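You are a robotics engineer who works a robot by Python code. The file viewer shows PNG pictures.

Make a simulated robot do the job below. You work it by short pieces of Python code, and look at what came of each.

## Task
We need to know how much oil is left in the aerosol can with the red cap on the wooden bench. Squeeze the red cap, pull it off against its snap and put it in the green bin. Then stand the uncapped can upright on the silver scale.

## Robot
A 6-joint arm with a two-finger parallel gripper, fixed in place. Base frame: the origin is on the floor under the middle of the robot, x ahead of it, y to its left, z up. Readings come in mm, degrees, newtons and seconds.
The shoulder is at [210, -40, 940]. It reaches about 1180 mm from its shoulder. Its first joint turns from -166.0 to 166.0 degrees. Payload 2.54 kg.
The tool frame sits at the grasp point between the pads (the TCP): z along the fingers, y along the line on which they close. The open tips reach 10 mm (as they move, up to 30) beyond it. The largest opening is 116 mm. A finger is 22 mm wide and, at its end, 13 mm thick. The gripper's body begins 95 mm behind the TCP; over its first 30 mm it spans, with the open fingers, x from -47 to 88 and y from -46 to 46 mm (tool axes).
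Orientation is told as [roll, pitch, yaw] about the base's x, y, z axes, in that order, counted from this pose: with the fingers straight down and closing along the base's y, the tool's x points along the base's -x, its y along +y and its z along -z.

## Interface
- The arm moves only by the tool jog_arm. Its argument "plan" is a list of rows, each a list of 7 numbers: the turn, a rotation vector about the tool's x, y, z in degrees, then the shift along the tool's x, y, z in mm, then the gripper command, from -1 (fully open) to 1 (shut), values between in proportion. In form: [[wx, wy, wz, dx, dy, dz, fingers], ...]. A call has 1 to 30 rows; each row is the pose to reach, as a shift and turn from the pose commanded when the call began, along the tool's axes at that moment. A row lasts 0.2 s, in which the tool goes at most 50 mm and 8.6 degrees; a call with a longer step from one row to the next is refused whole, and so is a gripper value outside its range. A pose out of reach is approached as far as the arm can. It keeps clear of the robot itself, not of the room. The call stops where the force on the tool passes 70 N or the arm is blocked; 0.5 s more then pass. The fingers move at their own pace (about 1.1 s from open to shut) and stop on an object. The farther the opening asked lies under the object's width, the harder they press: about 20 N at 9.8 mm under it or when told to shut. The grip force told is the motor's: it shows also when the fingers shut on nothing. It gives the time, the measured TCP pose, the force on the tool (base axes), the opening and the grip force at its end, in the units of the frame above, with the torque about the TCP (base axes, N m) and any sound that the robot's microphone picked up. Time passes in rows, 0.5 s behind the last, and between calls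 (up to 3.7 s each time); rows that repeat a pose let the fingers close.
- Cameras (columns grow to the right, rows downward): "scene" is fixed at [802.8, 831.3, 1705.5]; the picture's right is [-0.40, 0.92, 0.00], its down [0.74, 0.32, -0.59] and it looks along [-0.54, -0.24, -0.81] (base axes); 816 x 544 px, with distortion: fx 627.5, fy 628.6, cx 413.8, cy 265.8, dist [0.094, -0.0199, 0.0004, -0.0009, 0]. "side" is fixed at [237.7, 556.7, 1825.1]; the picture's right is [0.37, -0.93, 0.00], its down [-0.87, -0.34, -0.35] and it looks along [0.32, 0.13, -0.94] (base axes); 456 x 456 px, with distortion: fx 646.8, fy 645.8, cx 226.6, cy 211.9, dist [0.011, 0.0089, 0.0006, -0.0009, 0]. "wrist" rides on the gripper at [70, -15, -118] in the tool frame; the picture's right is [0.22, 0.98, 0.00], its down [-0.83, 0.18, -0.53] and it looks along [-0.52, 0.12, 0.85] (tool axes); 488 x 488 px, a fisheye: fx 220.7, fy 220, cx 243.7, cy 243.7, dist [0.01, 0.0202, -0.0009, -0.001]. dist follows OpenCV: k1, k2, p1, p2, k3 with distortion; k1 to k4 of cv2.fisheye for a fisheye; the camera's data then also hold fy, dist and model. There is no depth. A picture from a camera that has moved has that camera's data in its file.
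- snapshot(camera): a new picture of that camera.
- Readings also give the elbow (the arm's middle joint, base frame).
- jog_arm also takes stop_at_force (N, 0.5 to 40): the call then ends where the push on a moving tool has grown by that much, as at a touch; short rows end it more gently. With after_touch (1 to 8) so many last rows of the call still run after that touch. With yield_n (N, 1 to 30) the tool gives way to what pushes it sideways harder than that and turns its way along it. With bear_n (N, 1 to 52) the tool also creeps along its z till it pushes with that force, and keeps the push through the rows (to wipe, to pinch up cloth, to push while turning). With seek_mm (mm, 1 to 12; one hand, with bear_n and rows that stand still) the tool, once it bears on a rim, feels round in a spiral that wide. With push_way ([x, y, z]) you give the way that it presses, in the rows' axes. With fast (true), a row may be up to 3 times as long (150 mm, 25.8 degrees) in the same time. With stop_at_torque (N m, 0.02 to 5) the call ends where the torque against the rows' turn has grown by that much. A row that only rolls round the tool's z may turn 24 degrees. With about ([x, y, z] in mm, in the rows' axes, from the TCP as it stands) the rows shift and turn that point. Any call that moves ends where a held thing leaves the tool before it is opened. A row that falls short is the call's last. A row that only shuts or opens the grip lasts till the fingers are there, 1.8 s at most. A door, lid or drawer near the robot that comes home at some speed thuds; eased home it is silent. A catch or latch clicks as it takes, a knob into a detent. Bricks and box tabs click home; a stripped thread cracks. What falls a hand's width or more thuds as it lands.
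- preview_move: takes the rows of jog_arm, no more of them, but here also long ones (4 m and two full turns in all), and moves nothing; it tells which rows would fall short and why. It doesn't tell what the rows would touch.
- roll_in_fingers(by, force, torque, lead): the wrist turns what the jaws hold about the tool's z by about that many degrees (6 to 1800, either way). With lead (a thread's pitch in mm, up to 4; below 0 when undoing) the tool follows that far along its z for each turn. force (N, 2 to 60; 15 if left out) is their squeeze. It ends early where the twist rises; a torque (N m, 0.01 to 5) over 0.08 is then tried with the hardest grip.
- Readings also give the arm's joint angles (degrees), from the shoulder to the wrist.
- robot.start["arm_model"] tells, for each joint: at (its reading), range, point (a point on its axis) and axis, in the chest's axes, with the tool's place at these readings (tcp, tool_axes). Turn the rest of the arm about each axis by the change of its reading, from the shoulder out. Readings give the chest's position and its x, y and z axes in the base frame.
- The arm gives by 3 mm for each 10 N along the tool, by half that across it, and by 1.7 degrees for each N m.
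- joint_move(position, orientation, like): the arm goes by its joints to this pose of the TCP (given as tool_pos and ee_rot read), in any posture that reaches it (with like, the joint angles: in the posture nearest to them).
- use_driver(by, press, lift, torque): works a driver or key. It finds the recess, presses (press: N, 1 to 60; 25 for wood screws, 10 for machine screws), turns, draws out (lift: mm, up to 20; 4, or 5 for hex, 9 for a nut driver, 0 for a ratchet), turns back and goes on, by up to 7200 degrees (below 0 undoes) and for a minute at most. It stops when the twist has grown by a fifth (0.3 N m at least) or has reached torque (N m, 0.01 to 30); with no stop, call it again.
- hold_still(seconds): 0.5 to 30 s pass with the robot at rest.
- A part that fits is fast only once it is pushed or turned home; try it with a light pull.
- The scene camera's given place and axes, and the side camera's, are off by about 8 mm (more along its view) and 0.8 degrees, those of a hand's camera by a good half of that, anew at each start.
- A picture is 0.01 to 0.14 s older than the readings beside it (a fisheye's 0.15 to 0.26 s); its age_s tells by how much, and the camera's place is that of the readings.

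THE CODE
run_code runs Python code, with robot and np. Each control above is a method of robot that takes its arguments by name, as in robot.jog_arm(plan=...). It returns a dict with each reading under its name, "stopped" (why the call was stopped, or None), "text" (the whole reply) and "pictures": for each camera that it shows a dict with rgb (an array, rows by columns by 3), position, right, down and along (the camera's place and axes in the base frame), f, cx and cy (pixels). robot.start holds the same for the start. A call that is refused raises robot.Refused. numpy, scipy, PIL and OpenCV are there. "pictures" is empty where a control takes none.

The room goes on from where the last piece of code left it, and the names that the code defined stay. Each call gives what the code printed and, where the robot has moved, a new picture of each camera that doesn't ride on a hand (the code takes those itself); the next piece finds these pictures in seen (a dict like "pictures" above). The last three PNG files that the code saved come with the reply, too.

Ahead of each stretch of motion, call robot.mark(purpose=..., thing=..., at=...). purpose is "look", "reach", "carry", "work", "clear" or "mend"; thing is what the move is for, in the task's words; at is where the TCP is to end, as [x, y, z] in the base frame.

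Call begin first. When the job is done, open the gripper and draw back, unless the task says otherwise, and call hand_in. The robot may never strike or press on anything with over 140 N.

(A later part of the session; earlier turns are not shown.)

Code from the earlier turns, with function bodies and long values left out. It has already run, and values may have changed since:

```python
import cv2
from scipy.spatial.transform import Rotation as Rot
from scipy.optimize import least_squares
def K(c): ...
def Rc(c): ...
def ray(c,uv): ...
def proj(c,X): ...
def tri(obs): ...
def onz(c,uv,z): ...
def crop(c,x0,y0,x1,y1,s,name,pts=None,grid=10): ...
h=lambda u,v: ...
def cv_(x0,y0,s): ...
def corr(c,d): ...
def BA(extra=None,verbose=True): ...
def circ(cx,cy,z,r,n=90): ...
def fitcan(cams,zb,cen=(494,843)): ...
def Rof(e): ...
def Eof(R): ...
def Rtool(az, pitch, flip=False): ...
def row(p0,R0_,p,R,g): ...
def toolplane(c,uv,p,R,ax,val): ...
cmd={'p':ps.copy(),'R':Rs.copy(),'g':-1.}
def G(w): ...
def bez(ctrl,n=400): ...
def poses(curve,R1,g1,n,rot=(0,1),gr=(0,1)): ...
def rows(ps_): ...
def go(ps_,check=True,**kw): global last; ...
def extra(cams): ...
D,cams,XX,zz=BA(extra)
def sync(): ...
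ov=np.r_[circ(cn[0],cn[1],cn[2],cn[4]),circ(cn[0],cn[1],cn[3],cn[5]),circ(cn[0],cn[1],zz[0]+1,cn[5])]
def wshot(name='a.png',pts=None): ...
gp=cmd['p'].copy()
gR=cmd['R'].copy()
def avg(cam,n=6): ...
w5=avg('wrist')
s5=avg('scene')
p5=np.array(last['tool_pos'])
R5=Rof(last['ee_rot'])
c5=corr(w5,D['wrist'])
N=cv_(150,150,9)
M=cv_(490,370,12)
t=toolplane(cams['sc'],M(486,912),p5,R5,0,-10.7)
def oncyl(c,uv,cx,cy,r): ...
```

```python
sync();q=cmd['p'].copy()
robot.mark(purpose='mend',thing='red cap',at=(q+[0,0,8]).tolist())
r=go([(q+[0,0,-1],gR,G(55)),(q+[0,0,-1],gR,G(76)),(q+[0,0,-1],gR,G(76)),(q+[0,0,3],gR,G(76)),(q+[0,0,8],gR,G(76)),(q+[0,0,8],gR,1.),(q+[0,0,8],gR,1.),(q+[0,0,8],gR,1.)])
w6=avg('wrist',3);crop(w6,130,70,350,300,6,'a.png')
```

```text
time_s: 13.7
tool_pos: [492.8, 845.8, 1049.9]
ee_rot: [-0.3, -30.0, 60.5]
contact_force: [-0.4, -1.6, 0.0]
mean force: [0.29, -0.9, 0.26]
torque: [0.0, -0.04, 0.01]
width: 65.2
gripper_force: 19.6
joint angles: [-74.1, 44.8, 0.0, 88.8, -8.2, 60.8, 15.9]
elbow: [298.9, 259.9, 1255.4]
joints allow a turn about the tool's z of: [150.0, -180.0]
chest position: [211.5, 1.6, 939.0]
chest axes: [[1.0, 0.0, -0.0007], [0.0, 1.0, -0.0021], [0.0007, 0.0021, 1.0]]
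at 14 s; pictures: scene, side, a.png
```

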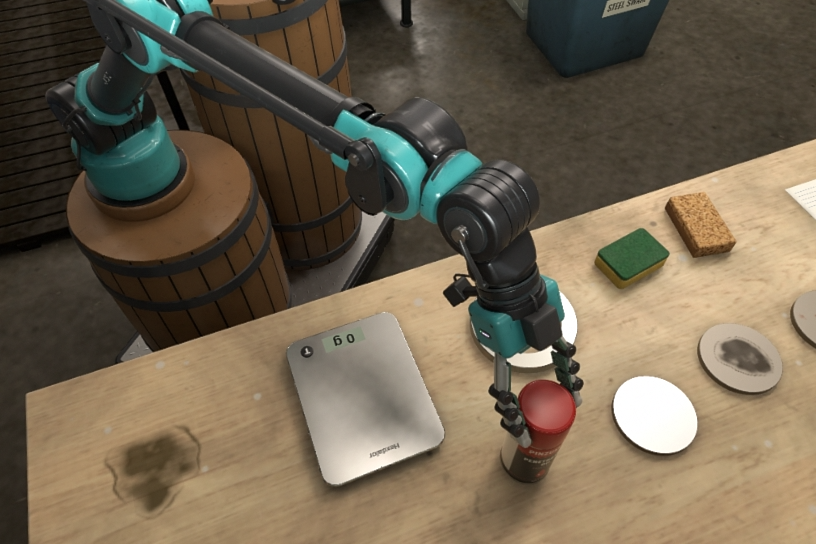

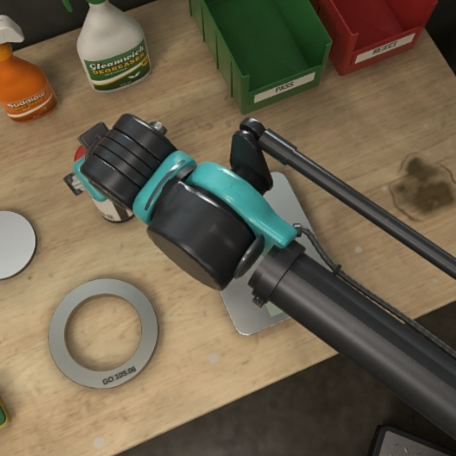

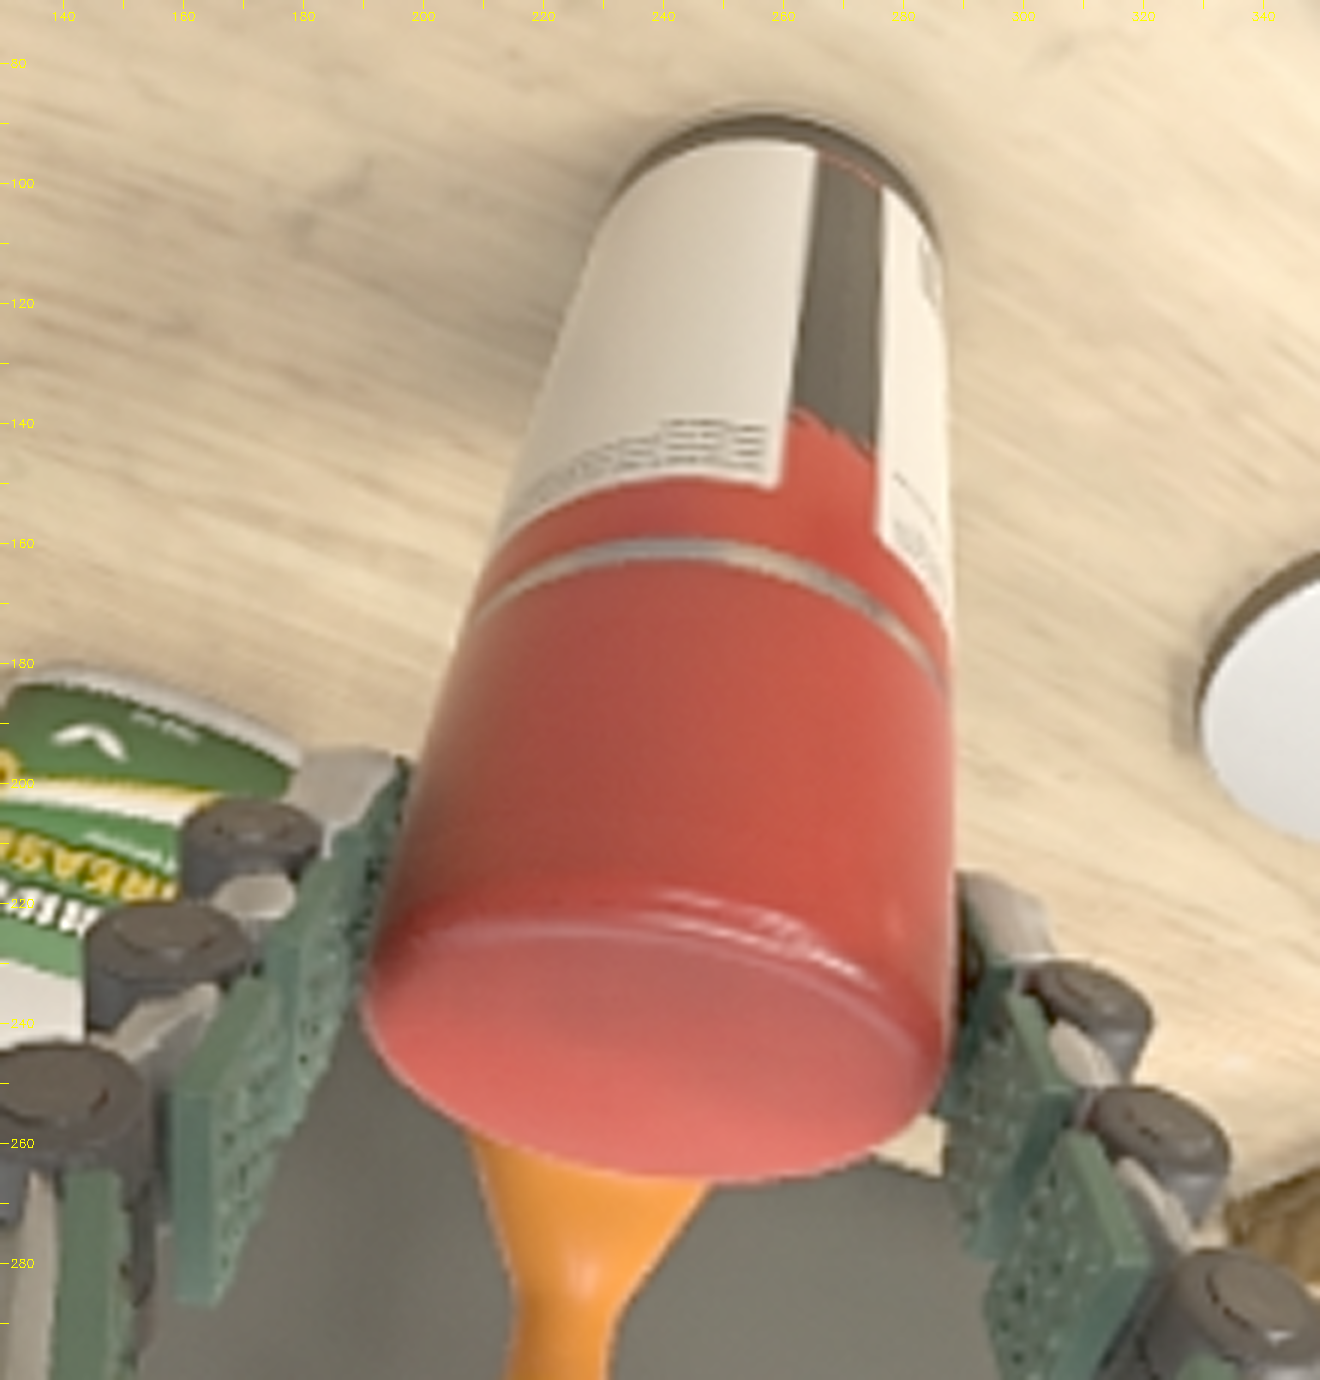

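```python
sync();gp=cmd['p'].copy();gR=cmd['R'].copy()
robot.mark(purpose='work',thing='red cap',at=(gp+[0,0,8]).tolist())
r=go([(gp+[0,0,z],gR,1.) for z in (1,2.5,5,8)])
w7=avg('wrist',3);crop(w7,130,70,350,300,6,'a.png')
```

```text
time_s: 15.0
tool_pos: [493.6, 845.3, 1056.8]
ee_rot: [-0.3, -30.0, 60.5]
contact_force: [0.1, 0.5, -2.7]
torque: [-0.01, -0.01, -0.04]
width: 65.2
gripper_force: 19.8
joint angles: [-74.1, 44.7, 0.0, 87.9, -8.1, 60.8, 15.8]
elbow: [296.0, 260.8, 1256.8]
joints allow a turn about the tool's z of: [150.0, -180.0]
chest position: [211.5, 1.7, 939.0]
chest axes: [[1.0, 0.0, -0.0007], [0.0, 1.0, -0.0023], [0.0007, 0.0023, 1.0]]
at 15 s; pictures: scene, side, a.png
```

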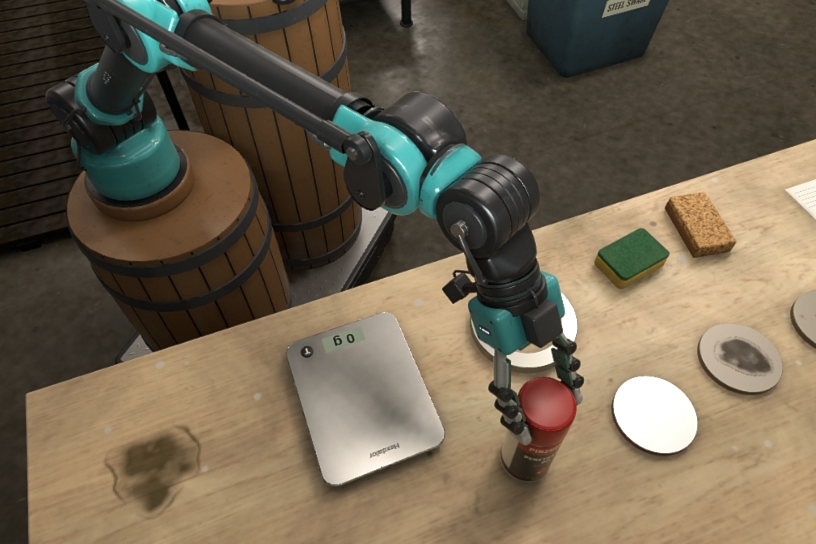

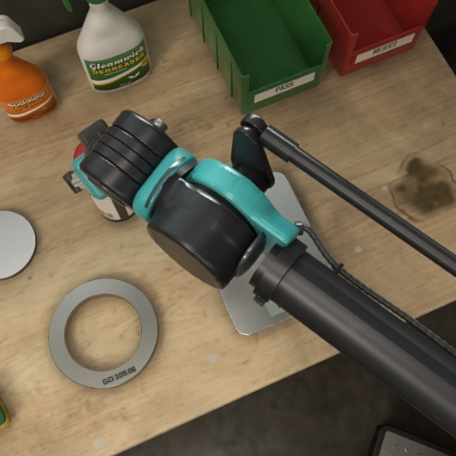

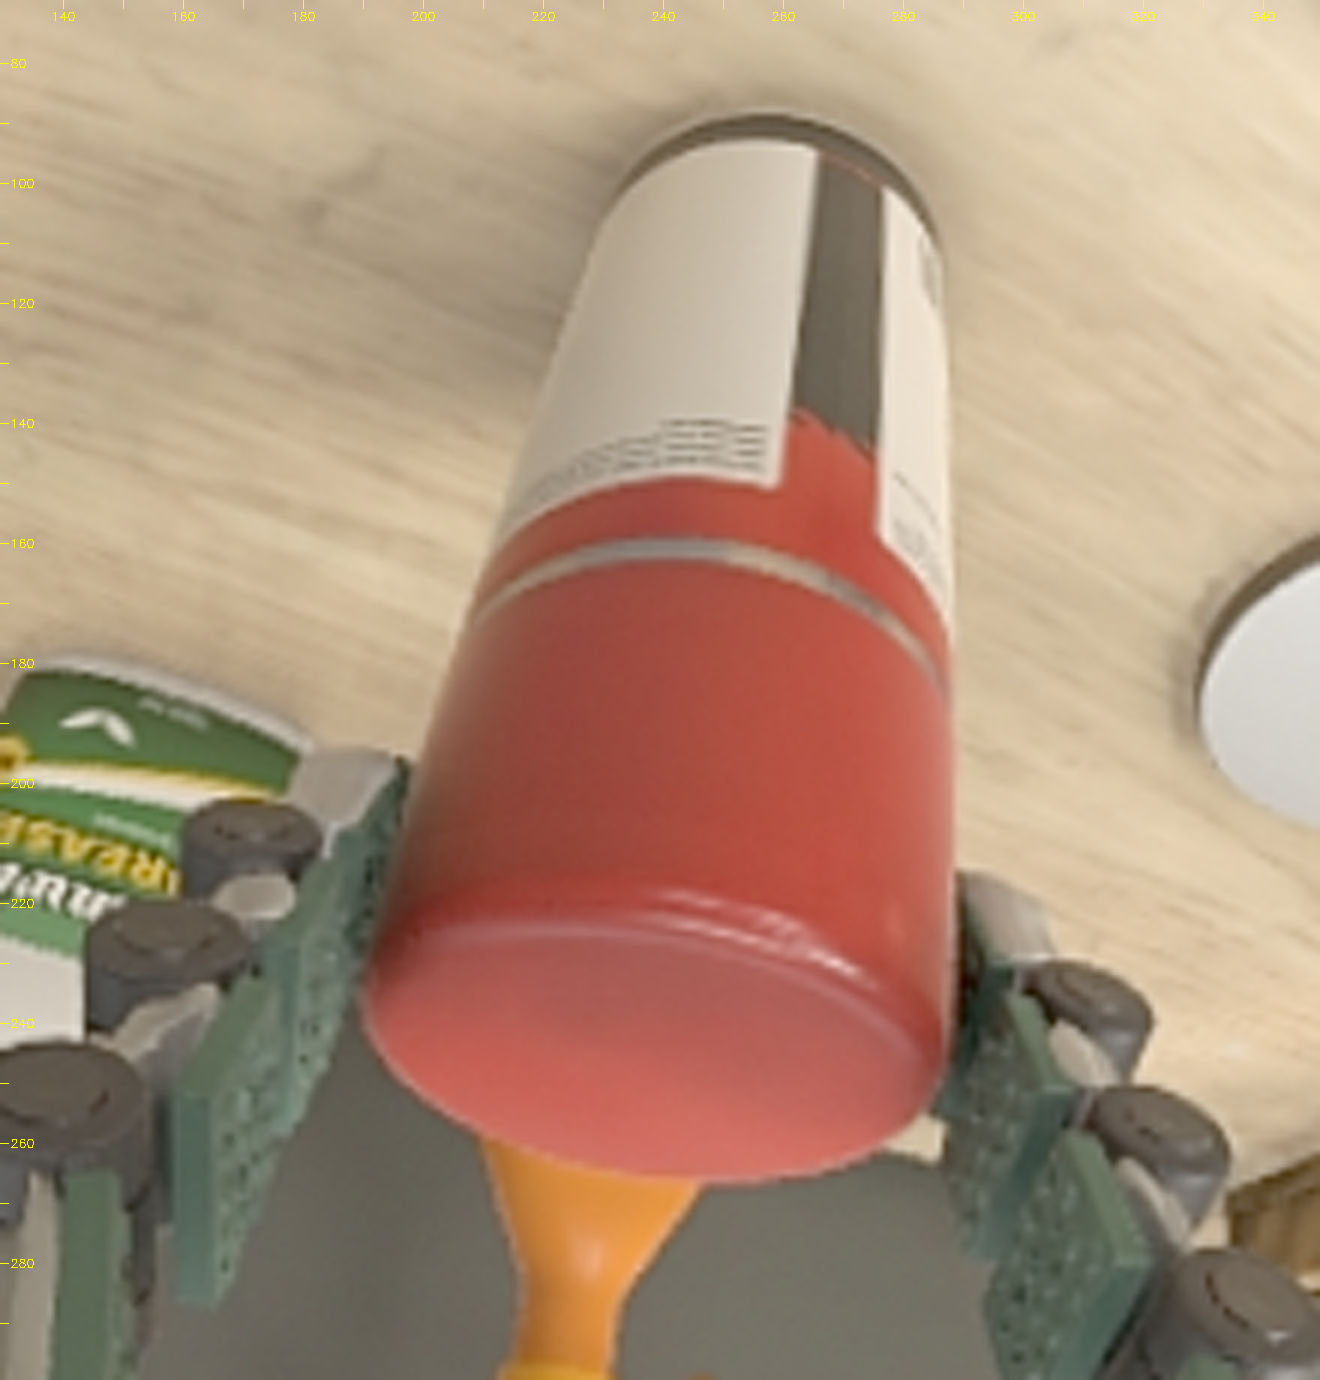

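```python
u60=np.array([.5,.866,0])
q=np.array([493.3,845.5,1034.8])-8*u60
robot.mark(purpose='mend',thing='red cap',at=q.tolist())
r=go([(gp+[0,0,4],gR,1.),(gp+[0,0,0],gR,1.),(gp,gR,G(76)),(gp,gR,G(76)),(gp*.6+q*.4,gR,G(76)),(q+[0,0,1],gR,G(76)),(q+[0,0,1],gR,1.),(q+[0,0,1],gR,1.)])
w8=avg('wrist',3);crop(w8,130,70,350,300,6,'a.png')
s8_=avg('scene',3);crop(s8_,490,370,590,490,10,'b.png')
```

```text
time_s: 18.7
tool_pos: [489.6, 837.9, 1036.6]
ee_rot: [-0.3, -30.3, 60.6]
contact_force: [-2.3, 0.7, 3.0]
mean force: [-1.68, 0.27, 2.19]
torque: [0.01, 0.11, -0.01]
width: 65.2
gripper_force: 19.8
joint angles: [-74.2, 43.1, 0.0, 92.2, -8.2, 60.6, 15.9]
elbow: [292.1, 254.7, 1262.5]
joints allow a turn about the tool's z of: [150.0, -180.0]
chest position: [211.4, 1.5, 939.0]
chest axes: [[1.0, 0.0, -0.0005], [0.0, 1.0, -0.002], [0.0005, 0.002, 1.0]]
at 19 s; pictures: scene, side, a.png, b.png
```

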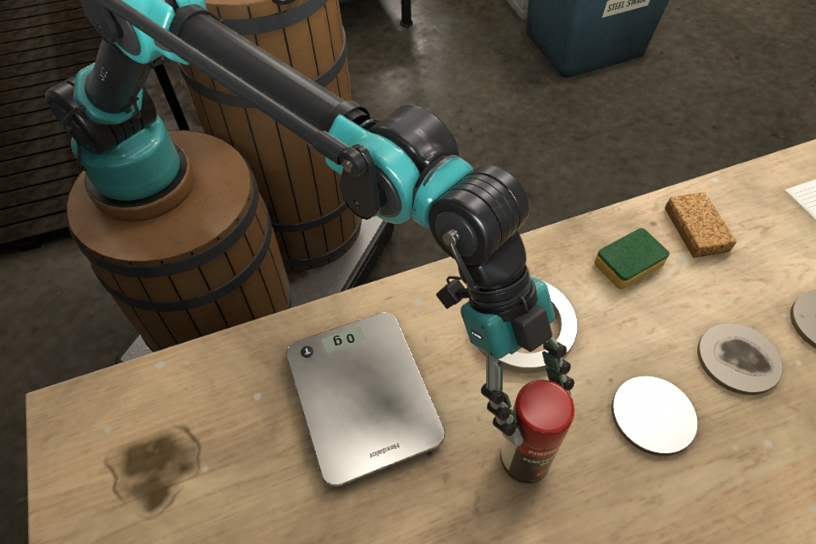

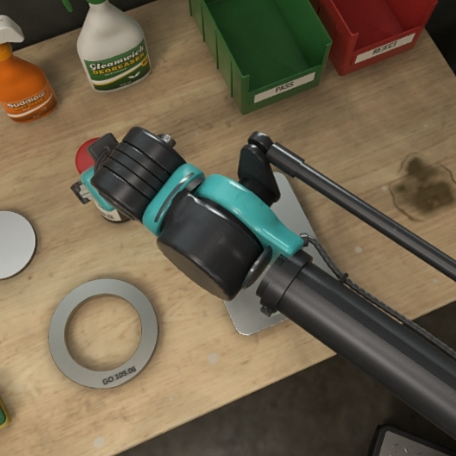

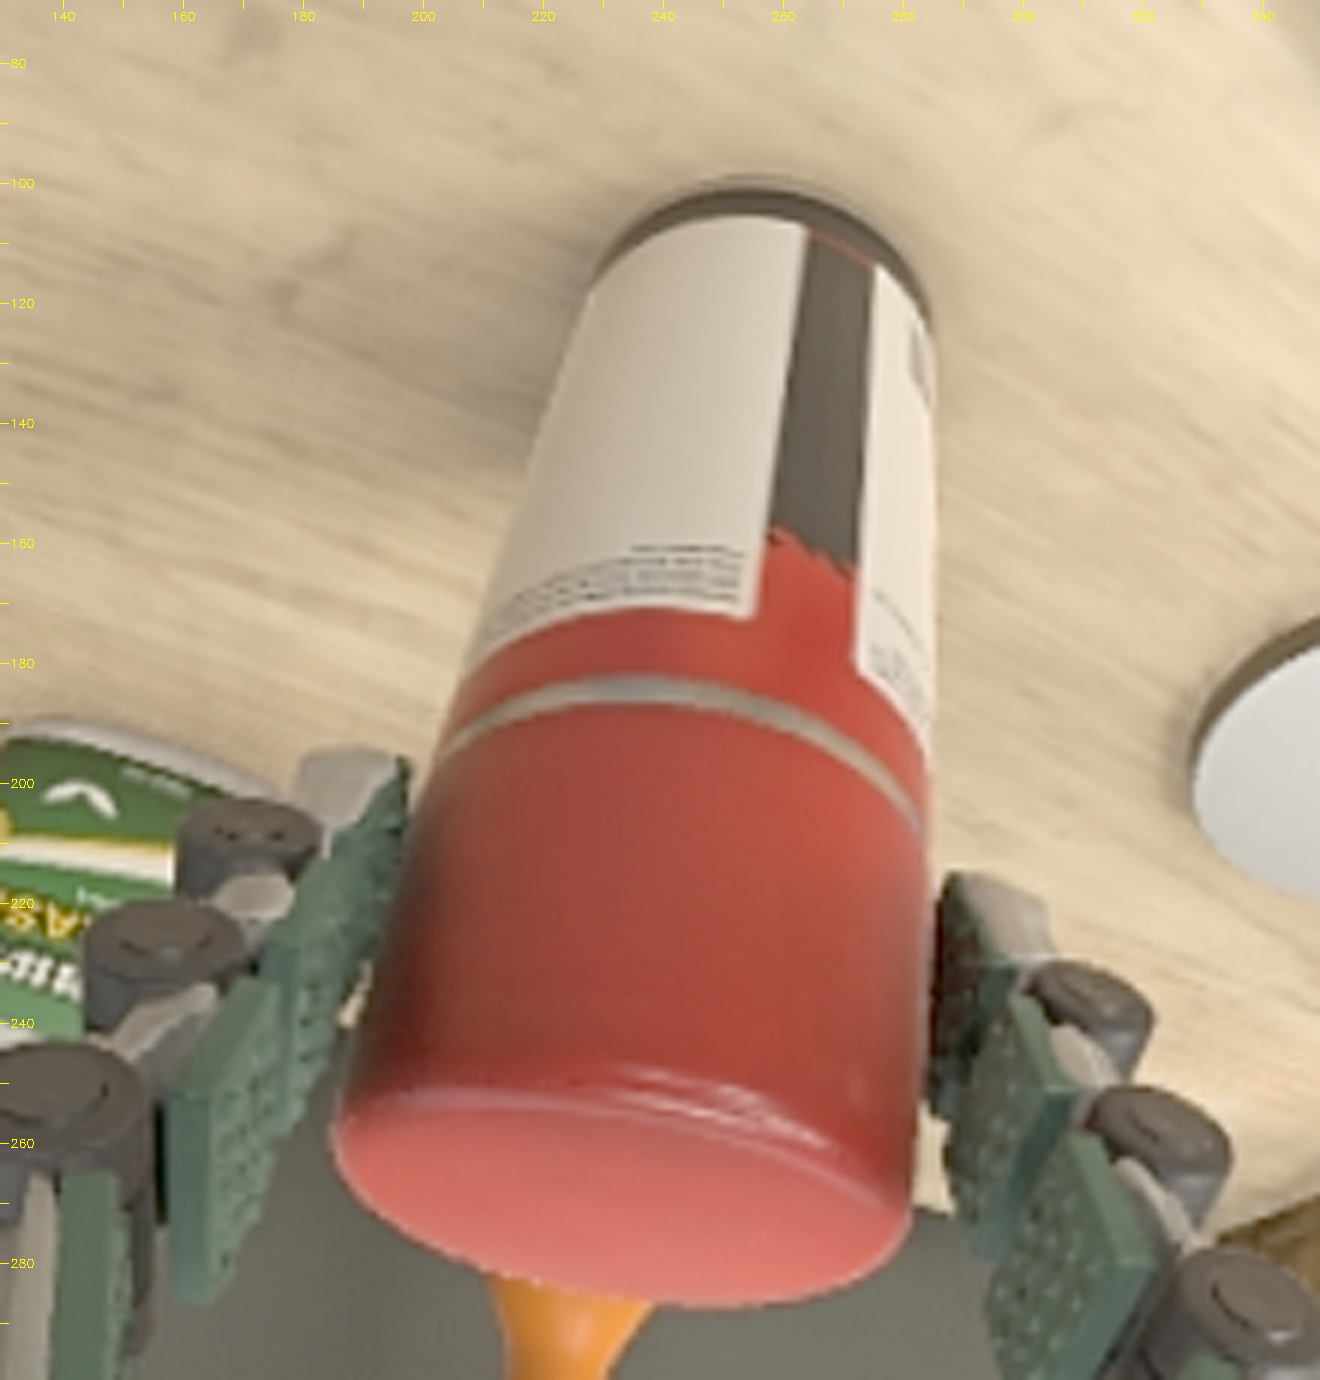

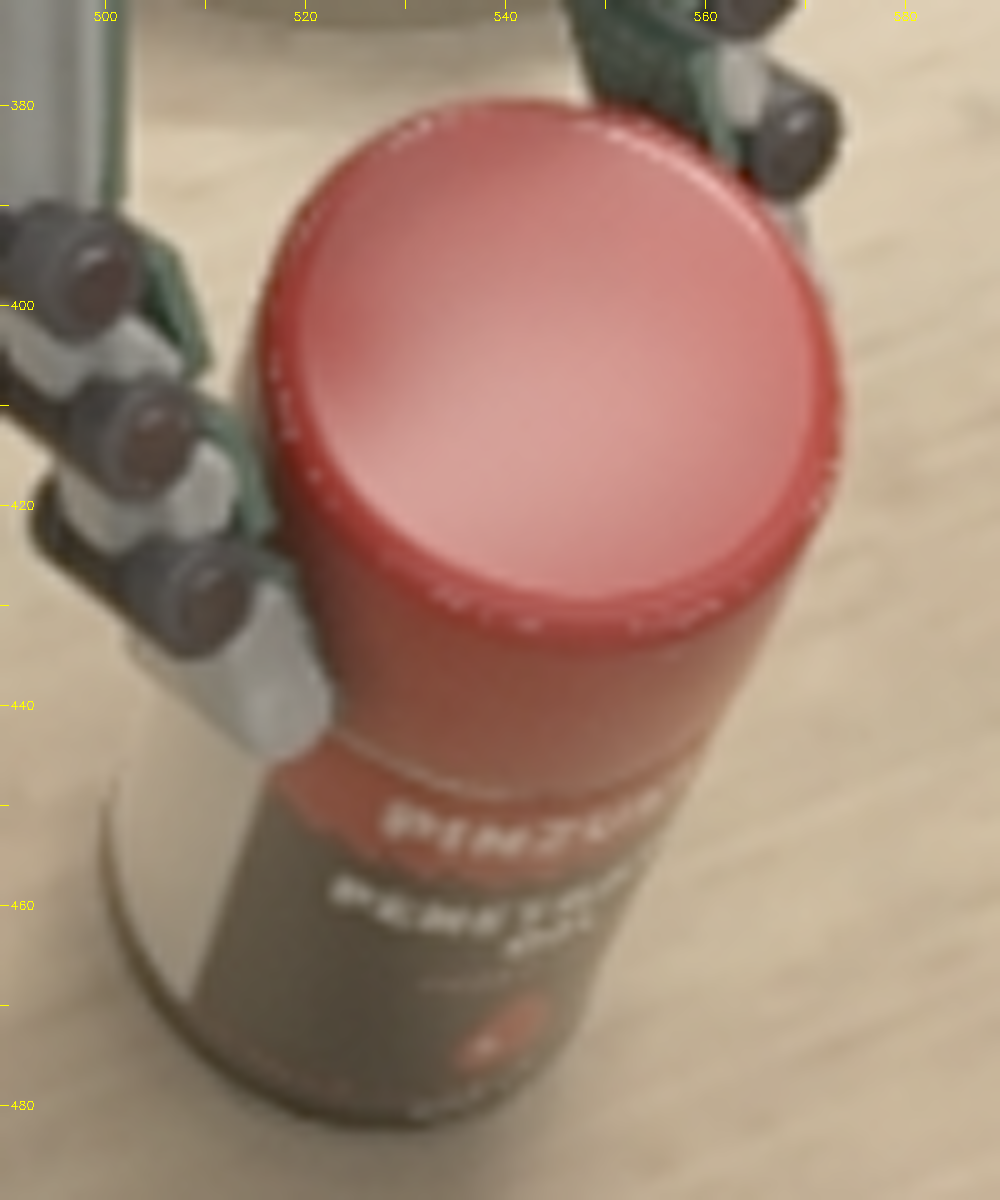

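```python
sync();gp=cmd['p'].copy();gR=cmd['R'].copy()
robot.mark(purpose='work',thing='red cap',at=(gp+[0,0,8]).tolist())
r=go([(gp+[0,0,z],gR,1.) for z in (3,9)])
w9=avg('wrist',3);crop(w9,130,70,350,300,6,'a.png')
def shift(a,b,x0,y0,x1,y1):
    A_=a['rgb'][y0:y1,x0:x1,1].astype(np.float32);B_=b['rgb'][y0:y1,x0:x1,1].astype(np.float32)
    return cv2.findTransformECC(A_,B_,np.eye(2,3,dtype=np.float32),cv2.MOTION_TRANSLATION)[1][:,2]
print('6->7 label',shift(w6,w7,235,130,280,156),'cap top',shift(w6,w7,215,215,275,240))
print('8->9 label',shift(w8,w9,235,150,278,180),'cap top',shift(w8,w9,215,243,275,268))
```

```text
time_s: 19.6
tool_pos: [491.5, 839.5, 1043.6]
ee_rot: [-0.4, -30.2, 60.6]
contact_force: [-0.2, 0.5, -2.9]
torque: [-0.07, 0.04, 0.02]
width: 65.2
gripper_force: 19.9
joint angles: [-74.1, 43.3, 0.0, 90.9, -8.3, 60.7, 15.8]
elbow: [293.1, 255.5, 1264.9]
joints allow a turn about the tool's z of: [150.0, -180.0]
chest position: [211.5, 1.7, 939.0]
chest axes: [[1.0, 0.0, -0.0007], [0.0, 1.0, -0.0023], [0.0007, 0.0023, 1.0]]
6->7 label [0.07 0.01] cap top [0.06 0.02]
8->9 label [-0.08 -0.04] cap top [-0.09 -0.07]
at 20 s; pictures: scene, side, a.png
```

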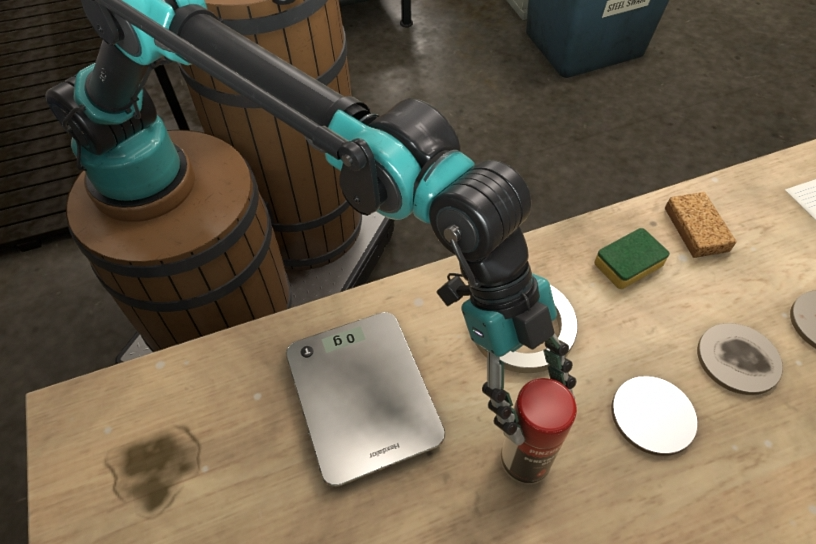

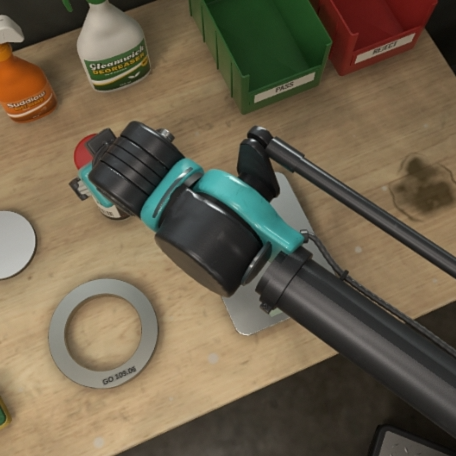

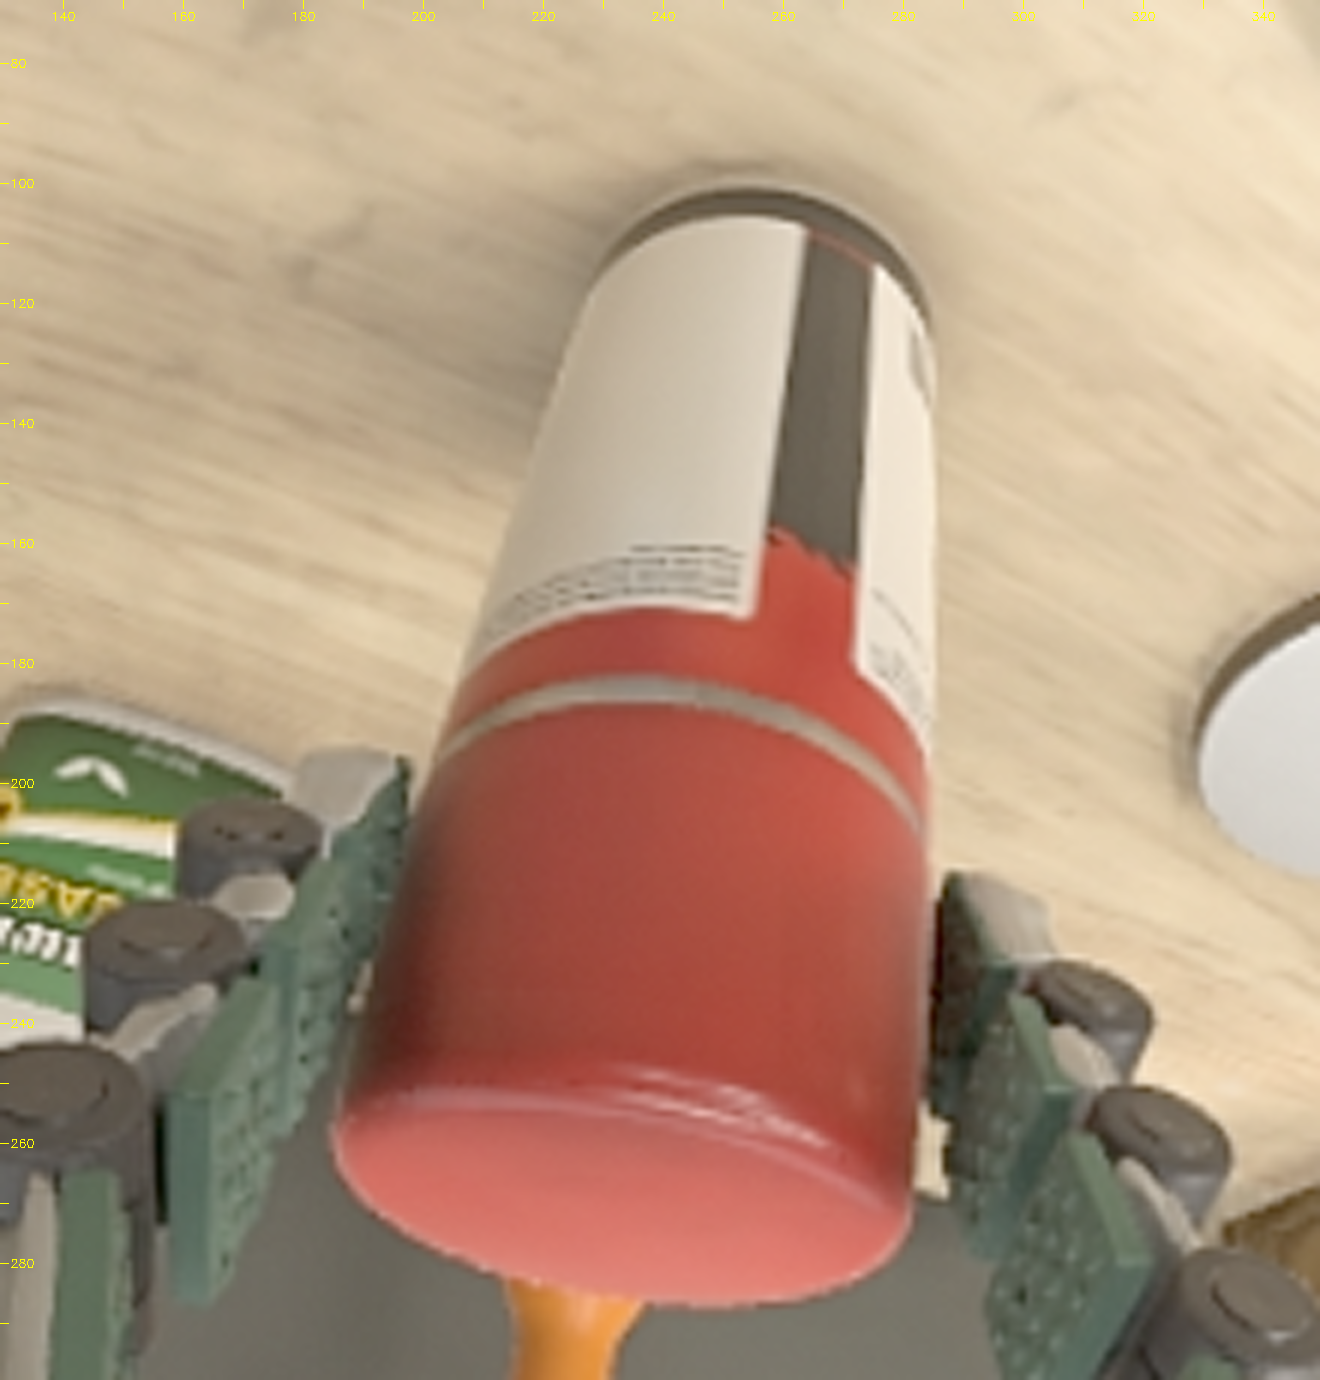

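```python
for dz in (100,120,140): print(dz,robot.preview_move(plan=rows([(gp+[0,0,dz],gR,1.)]))['text'])
```

```text
100 every row is in reach
120 every row is in reach
140 every row is in reach
at 20 s; pictures: scene, side
```

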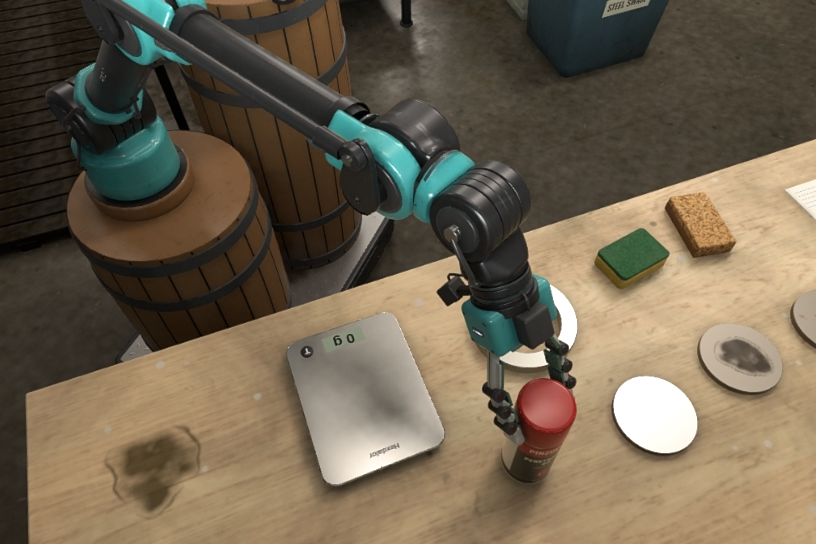

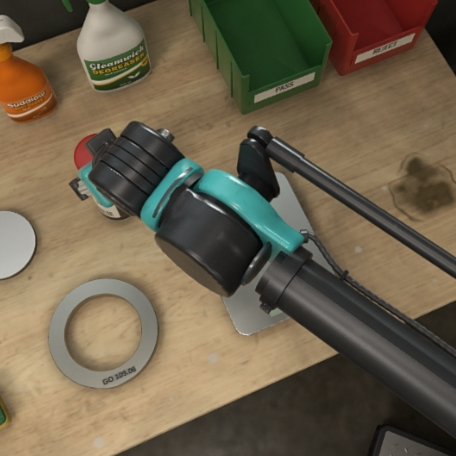

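```python
sync();b=cmd['p'].copy();b[2]=1037.
robot.mark(purpose='work',thing='red cap',at=(b+[0,0,130]).tolist())
gR=cmd['R'].copy()
r=go([(b+[0,0,2],gR,1.),(b,gR,1.),(b,gR,1.),(b+[0,0,130],gR,1.),(b+[0,0,130],gR,1.)],fast=True)
w10=avg('wrist',3);crop(w10,100,0,400,300,4,'a.png')
```

```text
time_s: 21.3
tool_pos: [489.2, 837.2, 1167.1]
ee_rot: [-0.5, -30.4, 60.6]
contact_force: [-0.6, 1.1, -3.0]
torque: [0.0, 0.02, -0.04]
width: 65.2
gripper_force: 19.3
joint angles: [-74.3, 47.5, 0.0, 69.1, -8.4, 60.6, 16.0]
elbow: [297.2, 276.9, 1241.5]
joints allow a turn about the tool's z of: [150.0, -180.0]
chest position: [211.5, 1.6, 939.0]
chest axes: [[1.0, -0.0001, -0.0007], [0.0001, 1.0, -0.0022], [0.0007, 0.0022, 1.0]]
at 21 s; pictures: scene, side, a.png
```

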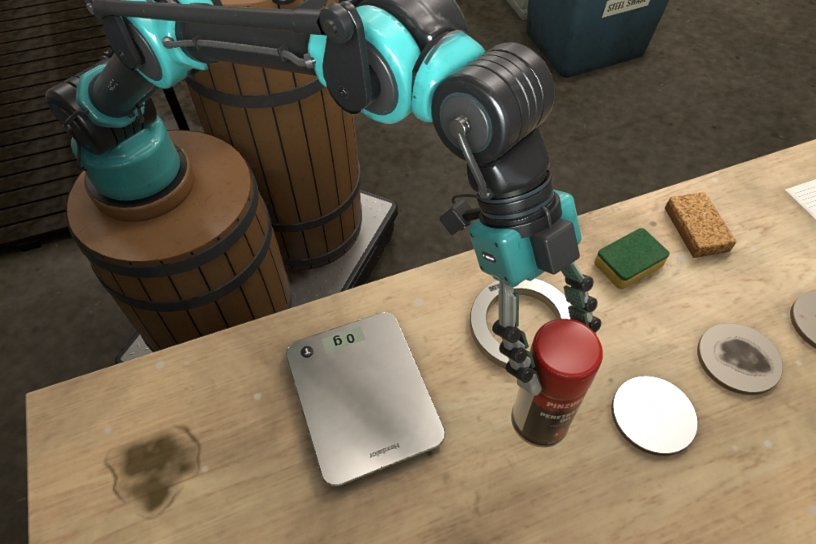

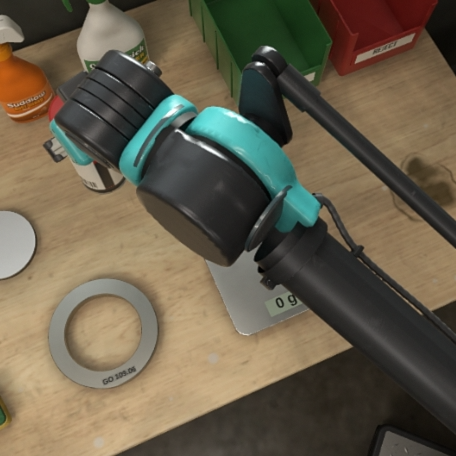

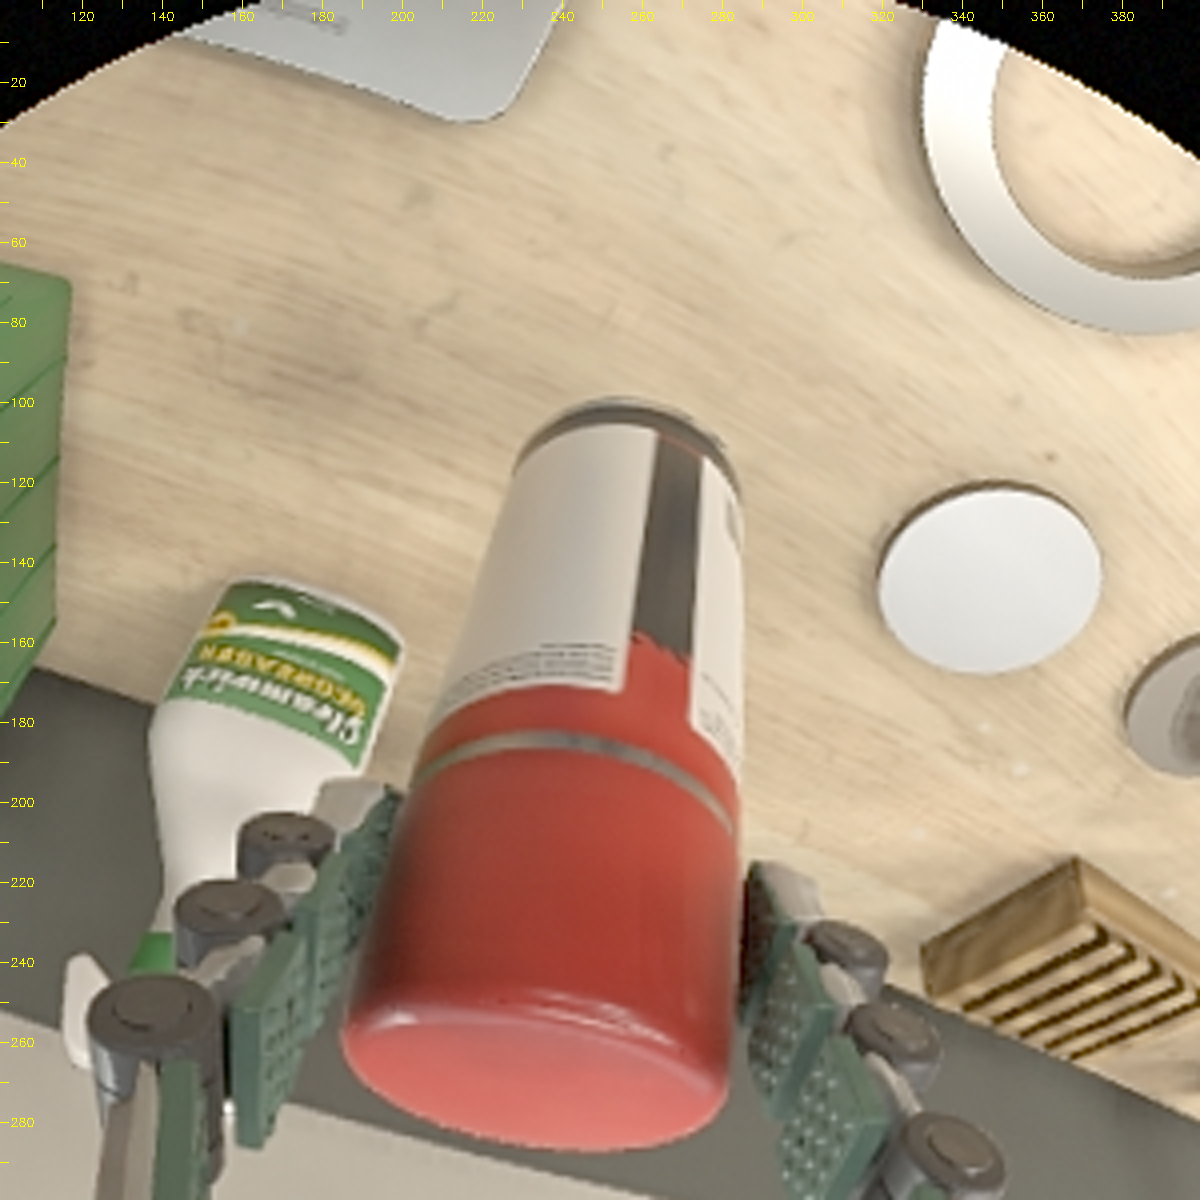

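```python
sync();gR=cmd['R'].copy();b=cmd['p'].copy();b[2]=1036.
robot.mark(purpose='mend',thing='aerosol can',at=b.tolist())
r=go(poses(bez([cmd['p'],b]),gR,1.,9)+[(b,gR,1.)])
```

```text
time_s: 23.4
tool_pos: [490.4, 838.9, 1036.1]
ee_rot: [-0.5, -30.4, 60.6]
contact_force: [0.8, 0.7, -2.9]
torque: [-0.04, 0.01, -0.01]
width: 65.2
gripper_force: 19.7
joint angles: [-74.2, 43.3, 0.0, 92.0, -8.4, 60.6, 15.9]
elbow: [294.2, 254.1, 1262.7]
joints allow a turn about the tool's z of: [150.0, -180.0]
chest position: [211.5, 1.7, 938.9]
chest axes: [[1.0, 0.0, -0.0007], [0.0, 1.0, -0.0023], [0.0007, 0.0023, 1.0]]
at 23 s; pictures: scene, side
```

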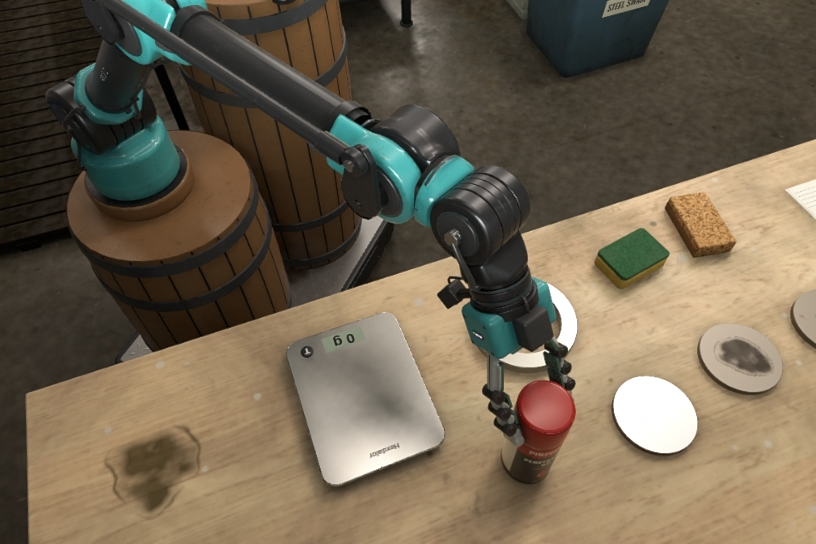

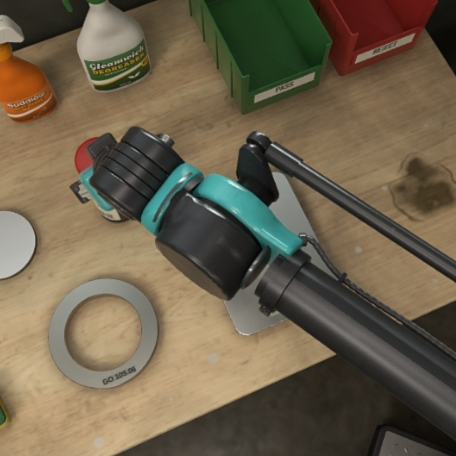

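```python
sync();b=cmd['p'].copy();gR=cmd['R'].copy()
cc=b+16*u60;cc[2]=1010
def rock(deg,dz,ax=u60,sh=np.zeros(3)):
    Q=Rot.from_rotvec(np.radians(deg)*ax).as_matrix();return (cc+Q@(b-cc)+[0,0,dz]+sh,Q@gR,1.)
robot.mark(purpose='work',thing='red cap',at=rock(6,-1.5)[0].tolist())
r=go([rock(1,-1),rock(2.5,-1.5),rock(4,-1.5),rock(5.2,-1.5),rock(6,-1.5)])
w11=avg('wrist',3);crop(w11,130,70,350,300,6,'a.png')
```

```text
time_s: 24.8
tool_pos: [491.5, 837.5, 1036.7]
ee_rot: [5.8, -30.3, 57.1]
contact_force: [0.5, -0.2, 4.6]
torque: [-0.11, -0.43, -0.03]
width: 65.2
gripper_force: 19.9
joint angles: [-72.7, 42.2, 0.0, 93.1, -2.6, 59.1, 14.7]
elbow: [296.0, 249.0, 1268.7]
joints allow a turn about the tool's z of: [150.0, -180.0]
chest position: [211.5, 1.2, 939.0]
chest axes: [[1.0, 0.0, -0.0006], [0.0, 1.0, -0.0017], [0.0006, 0.0017, 1.0]]
at 25 s; pictures: scene, side, a.png
```

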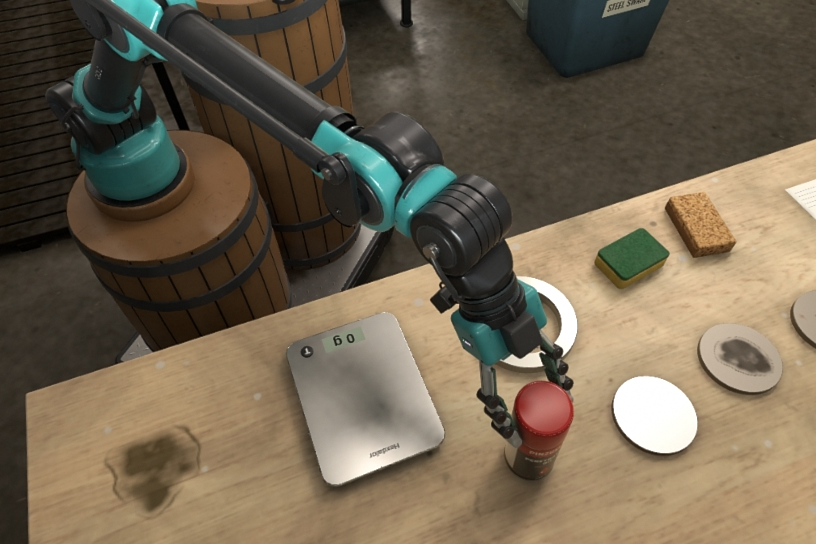

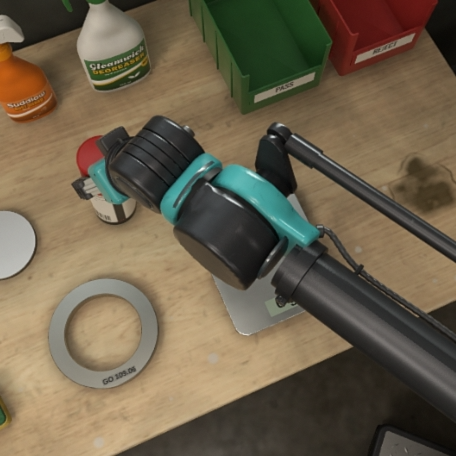

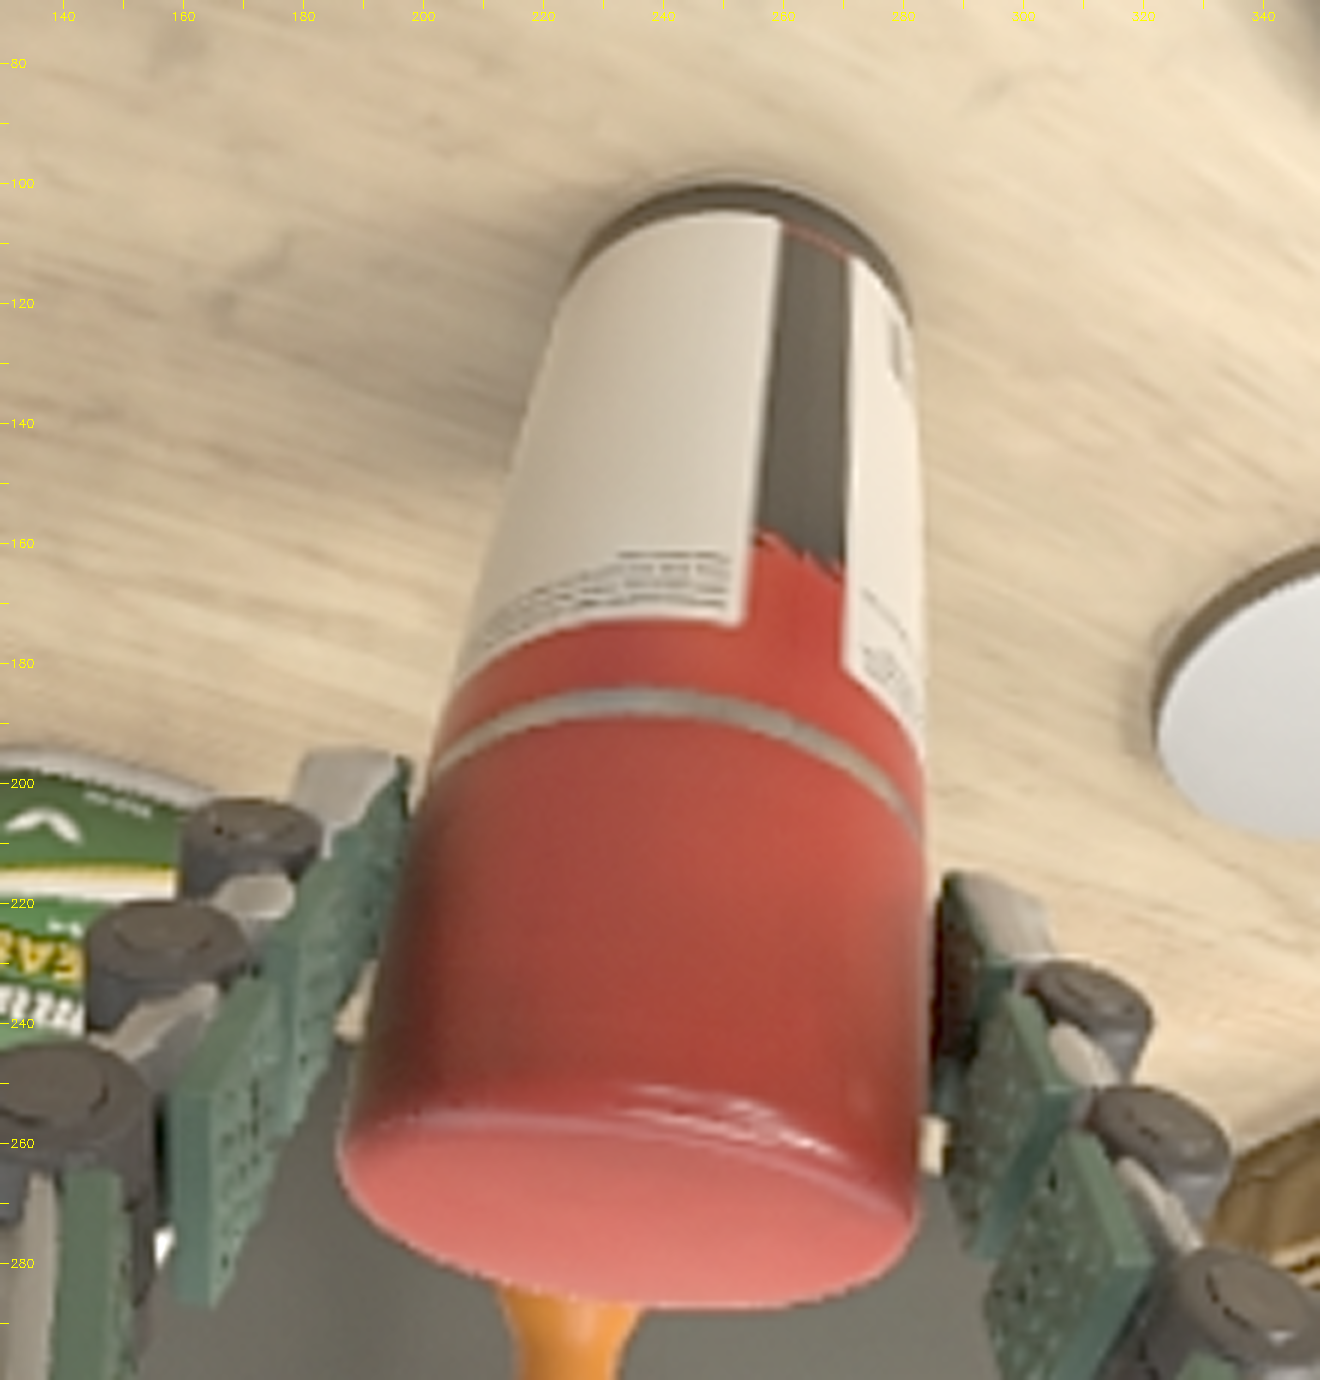

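```python
q,Q,_=rock(1.8,-0.8)
robot.mark(purpose='mend',thing='red cap',at=q.tolist())
r=go([rock(5,-.5),rock(3.2,-.5),rock(1.8,-.8),(q,Q,G(70)),(q,Q,G(116))])
w12=avg('wrist',3);crop(w12,30,70,430,410,4,'a.png',grid=20)
s12=avg('scene',3);crop(s12,440,270,610,490,7,'b.png')
```

```text
time_s: 26.8
tool_pos: [490.4, 838.4, 1035.0]
ee_rot: [2.1, -30.1, 59.1]
contact_force: [0.6, 0.4, -0.6]
mean force: [-0.02, 0.14, -0.02]
torque: [-0.01, 0.04, 0.02]
width: 115.7
gripper_force: 0.1
joint angles: [-73.7, 42.9, 0.0, 92.4, -6.0, 60.2, 15.6]
elbow: [295.5, 249.1, 1268.8]
joints allow a turn about the tool's z of: [150.0, -180.0]
chest position: [211.5, 1.5, 939.0]
chest axes: [[1.0, 0.0, -0.0006], [0.0, 1.0, -0.002], [0.0006, 0.002, 1.0]]
at 27 s; pictures: scene, side, a.png, b.png
```

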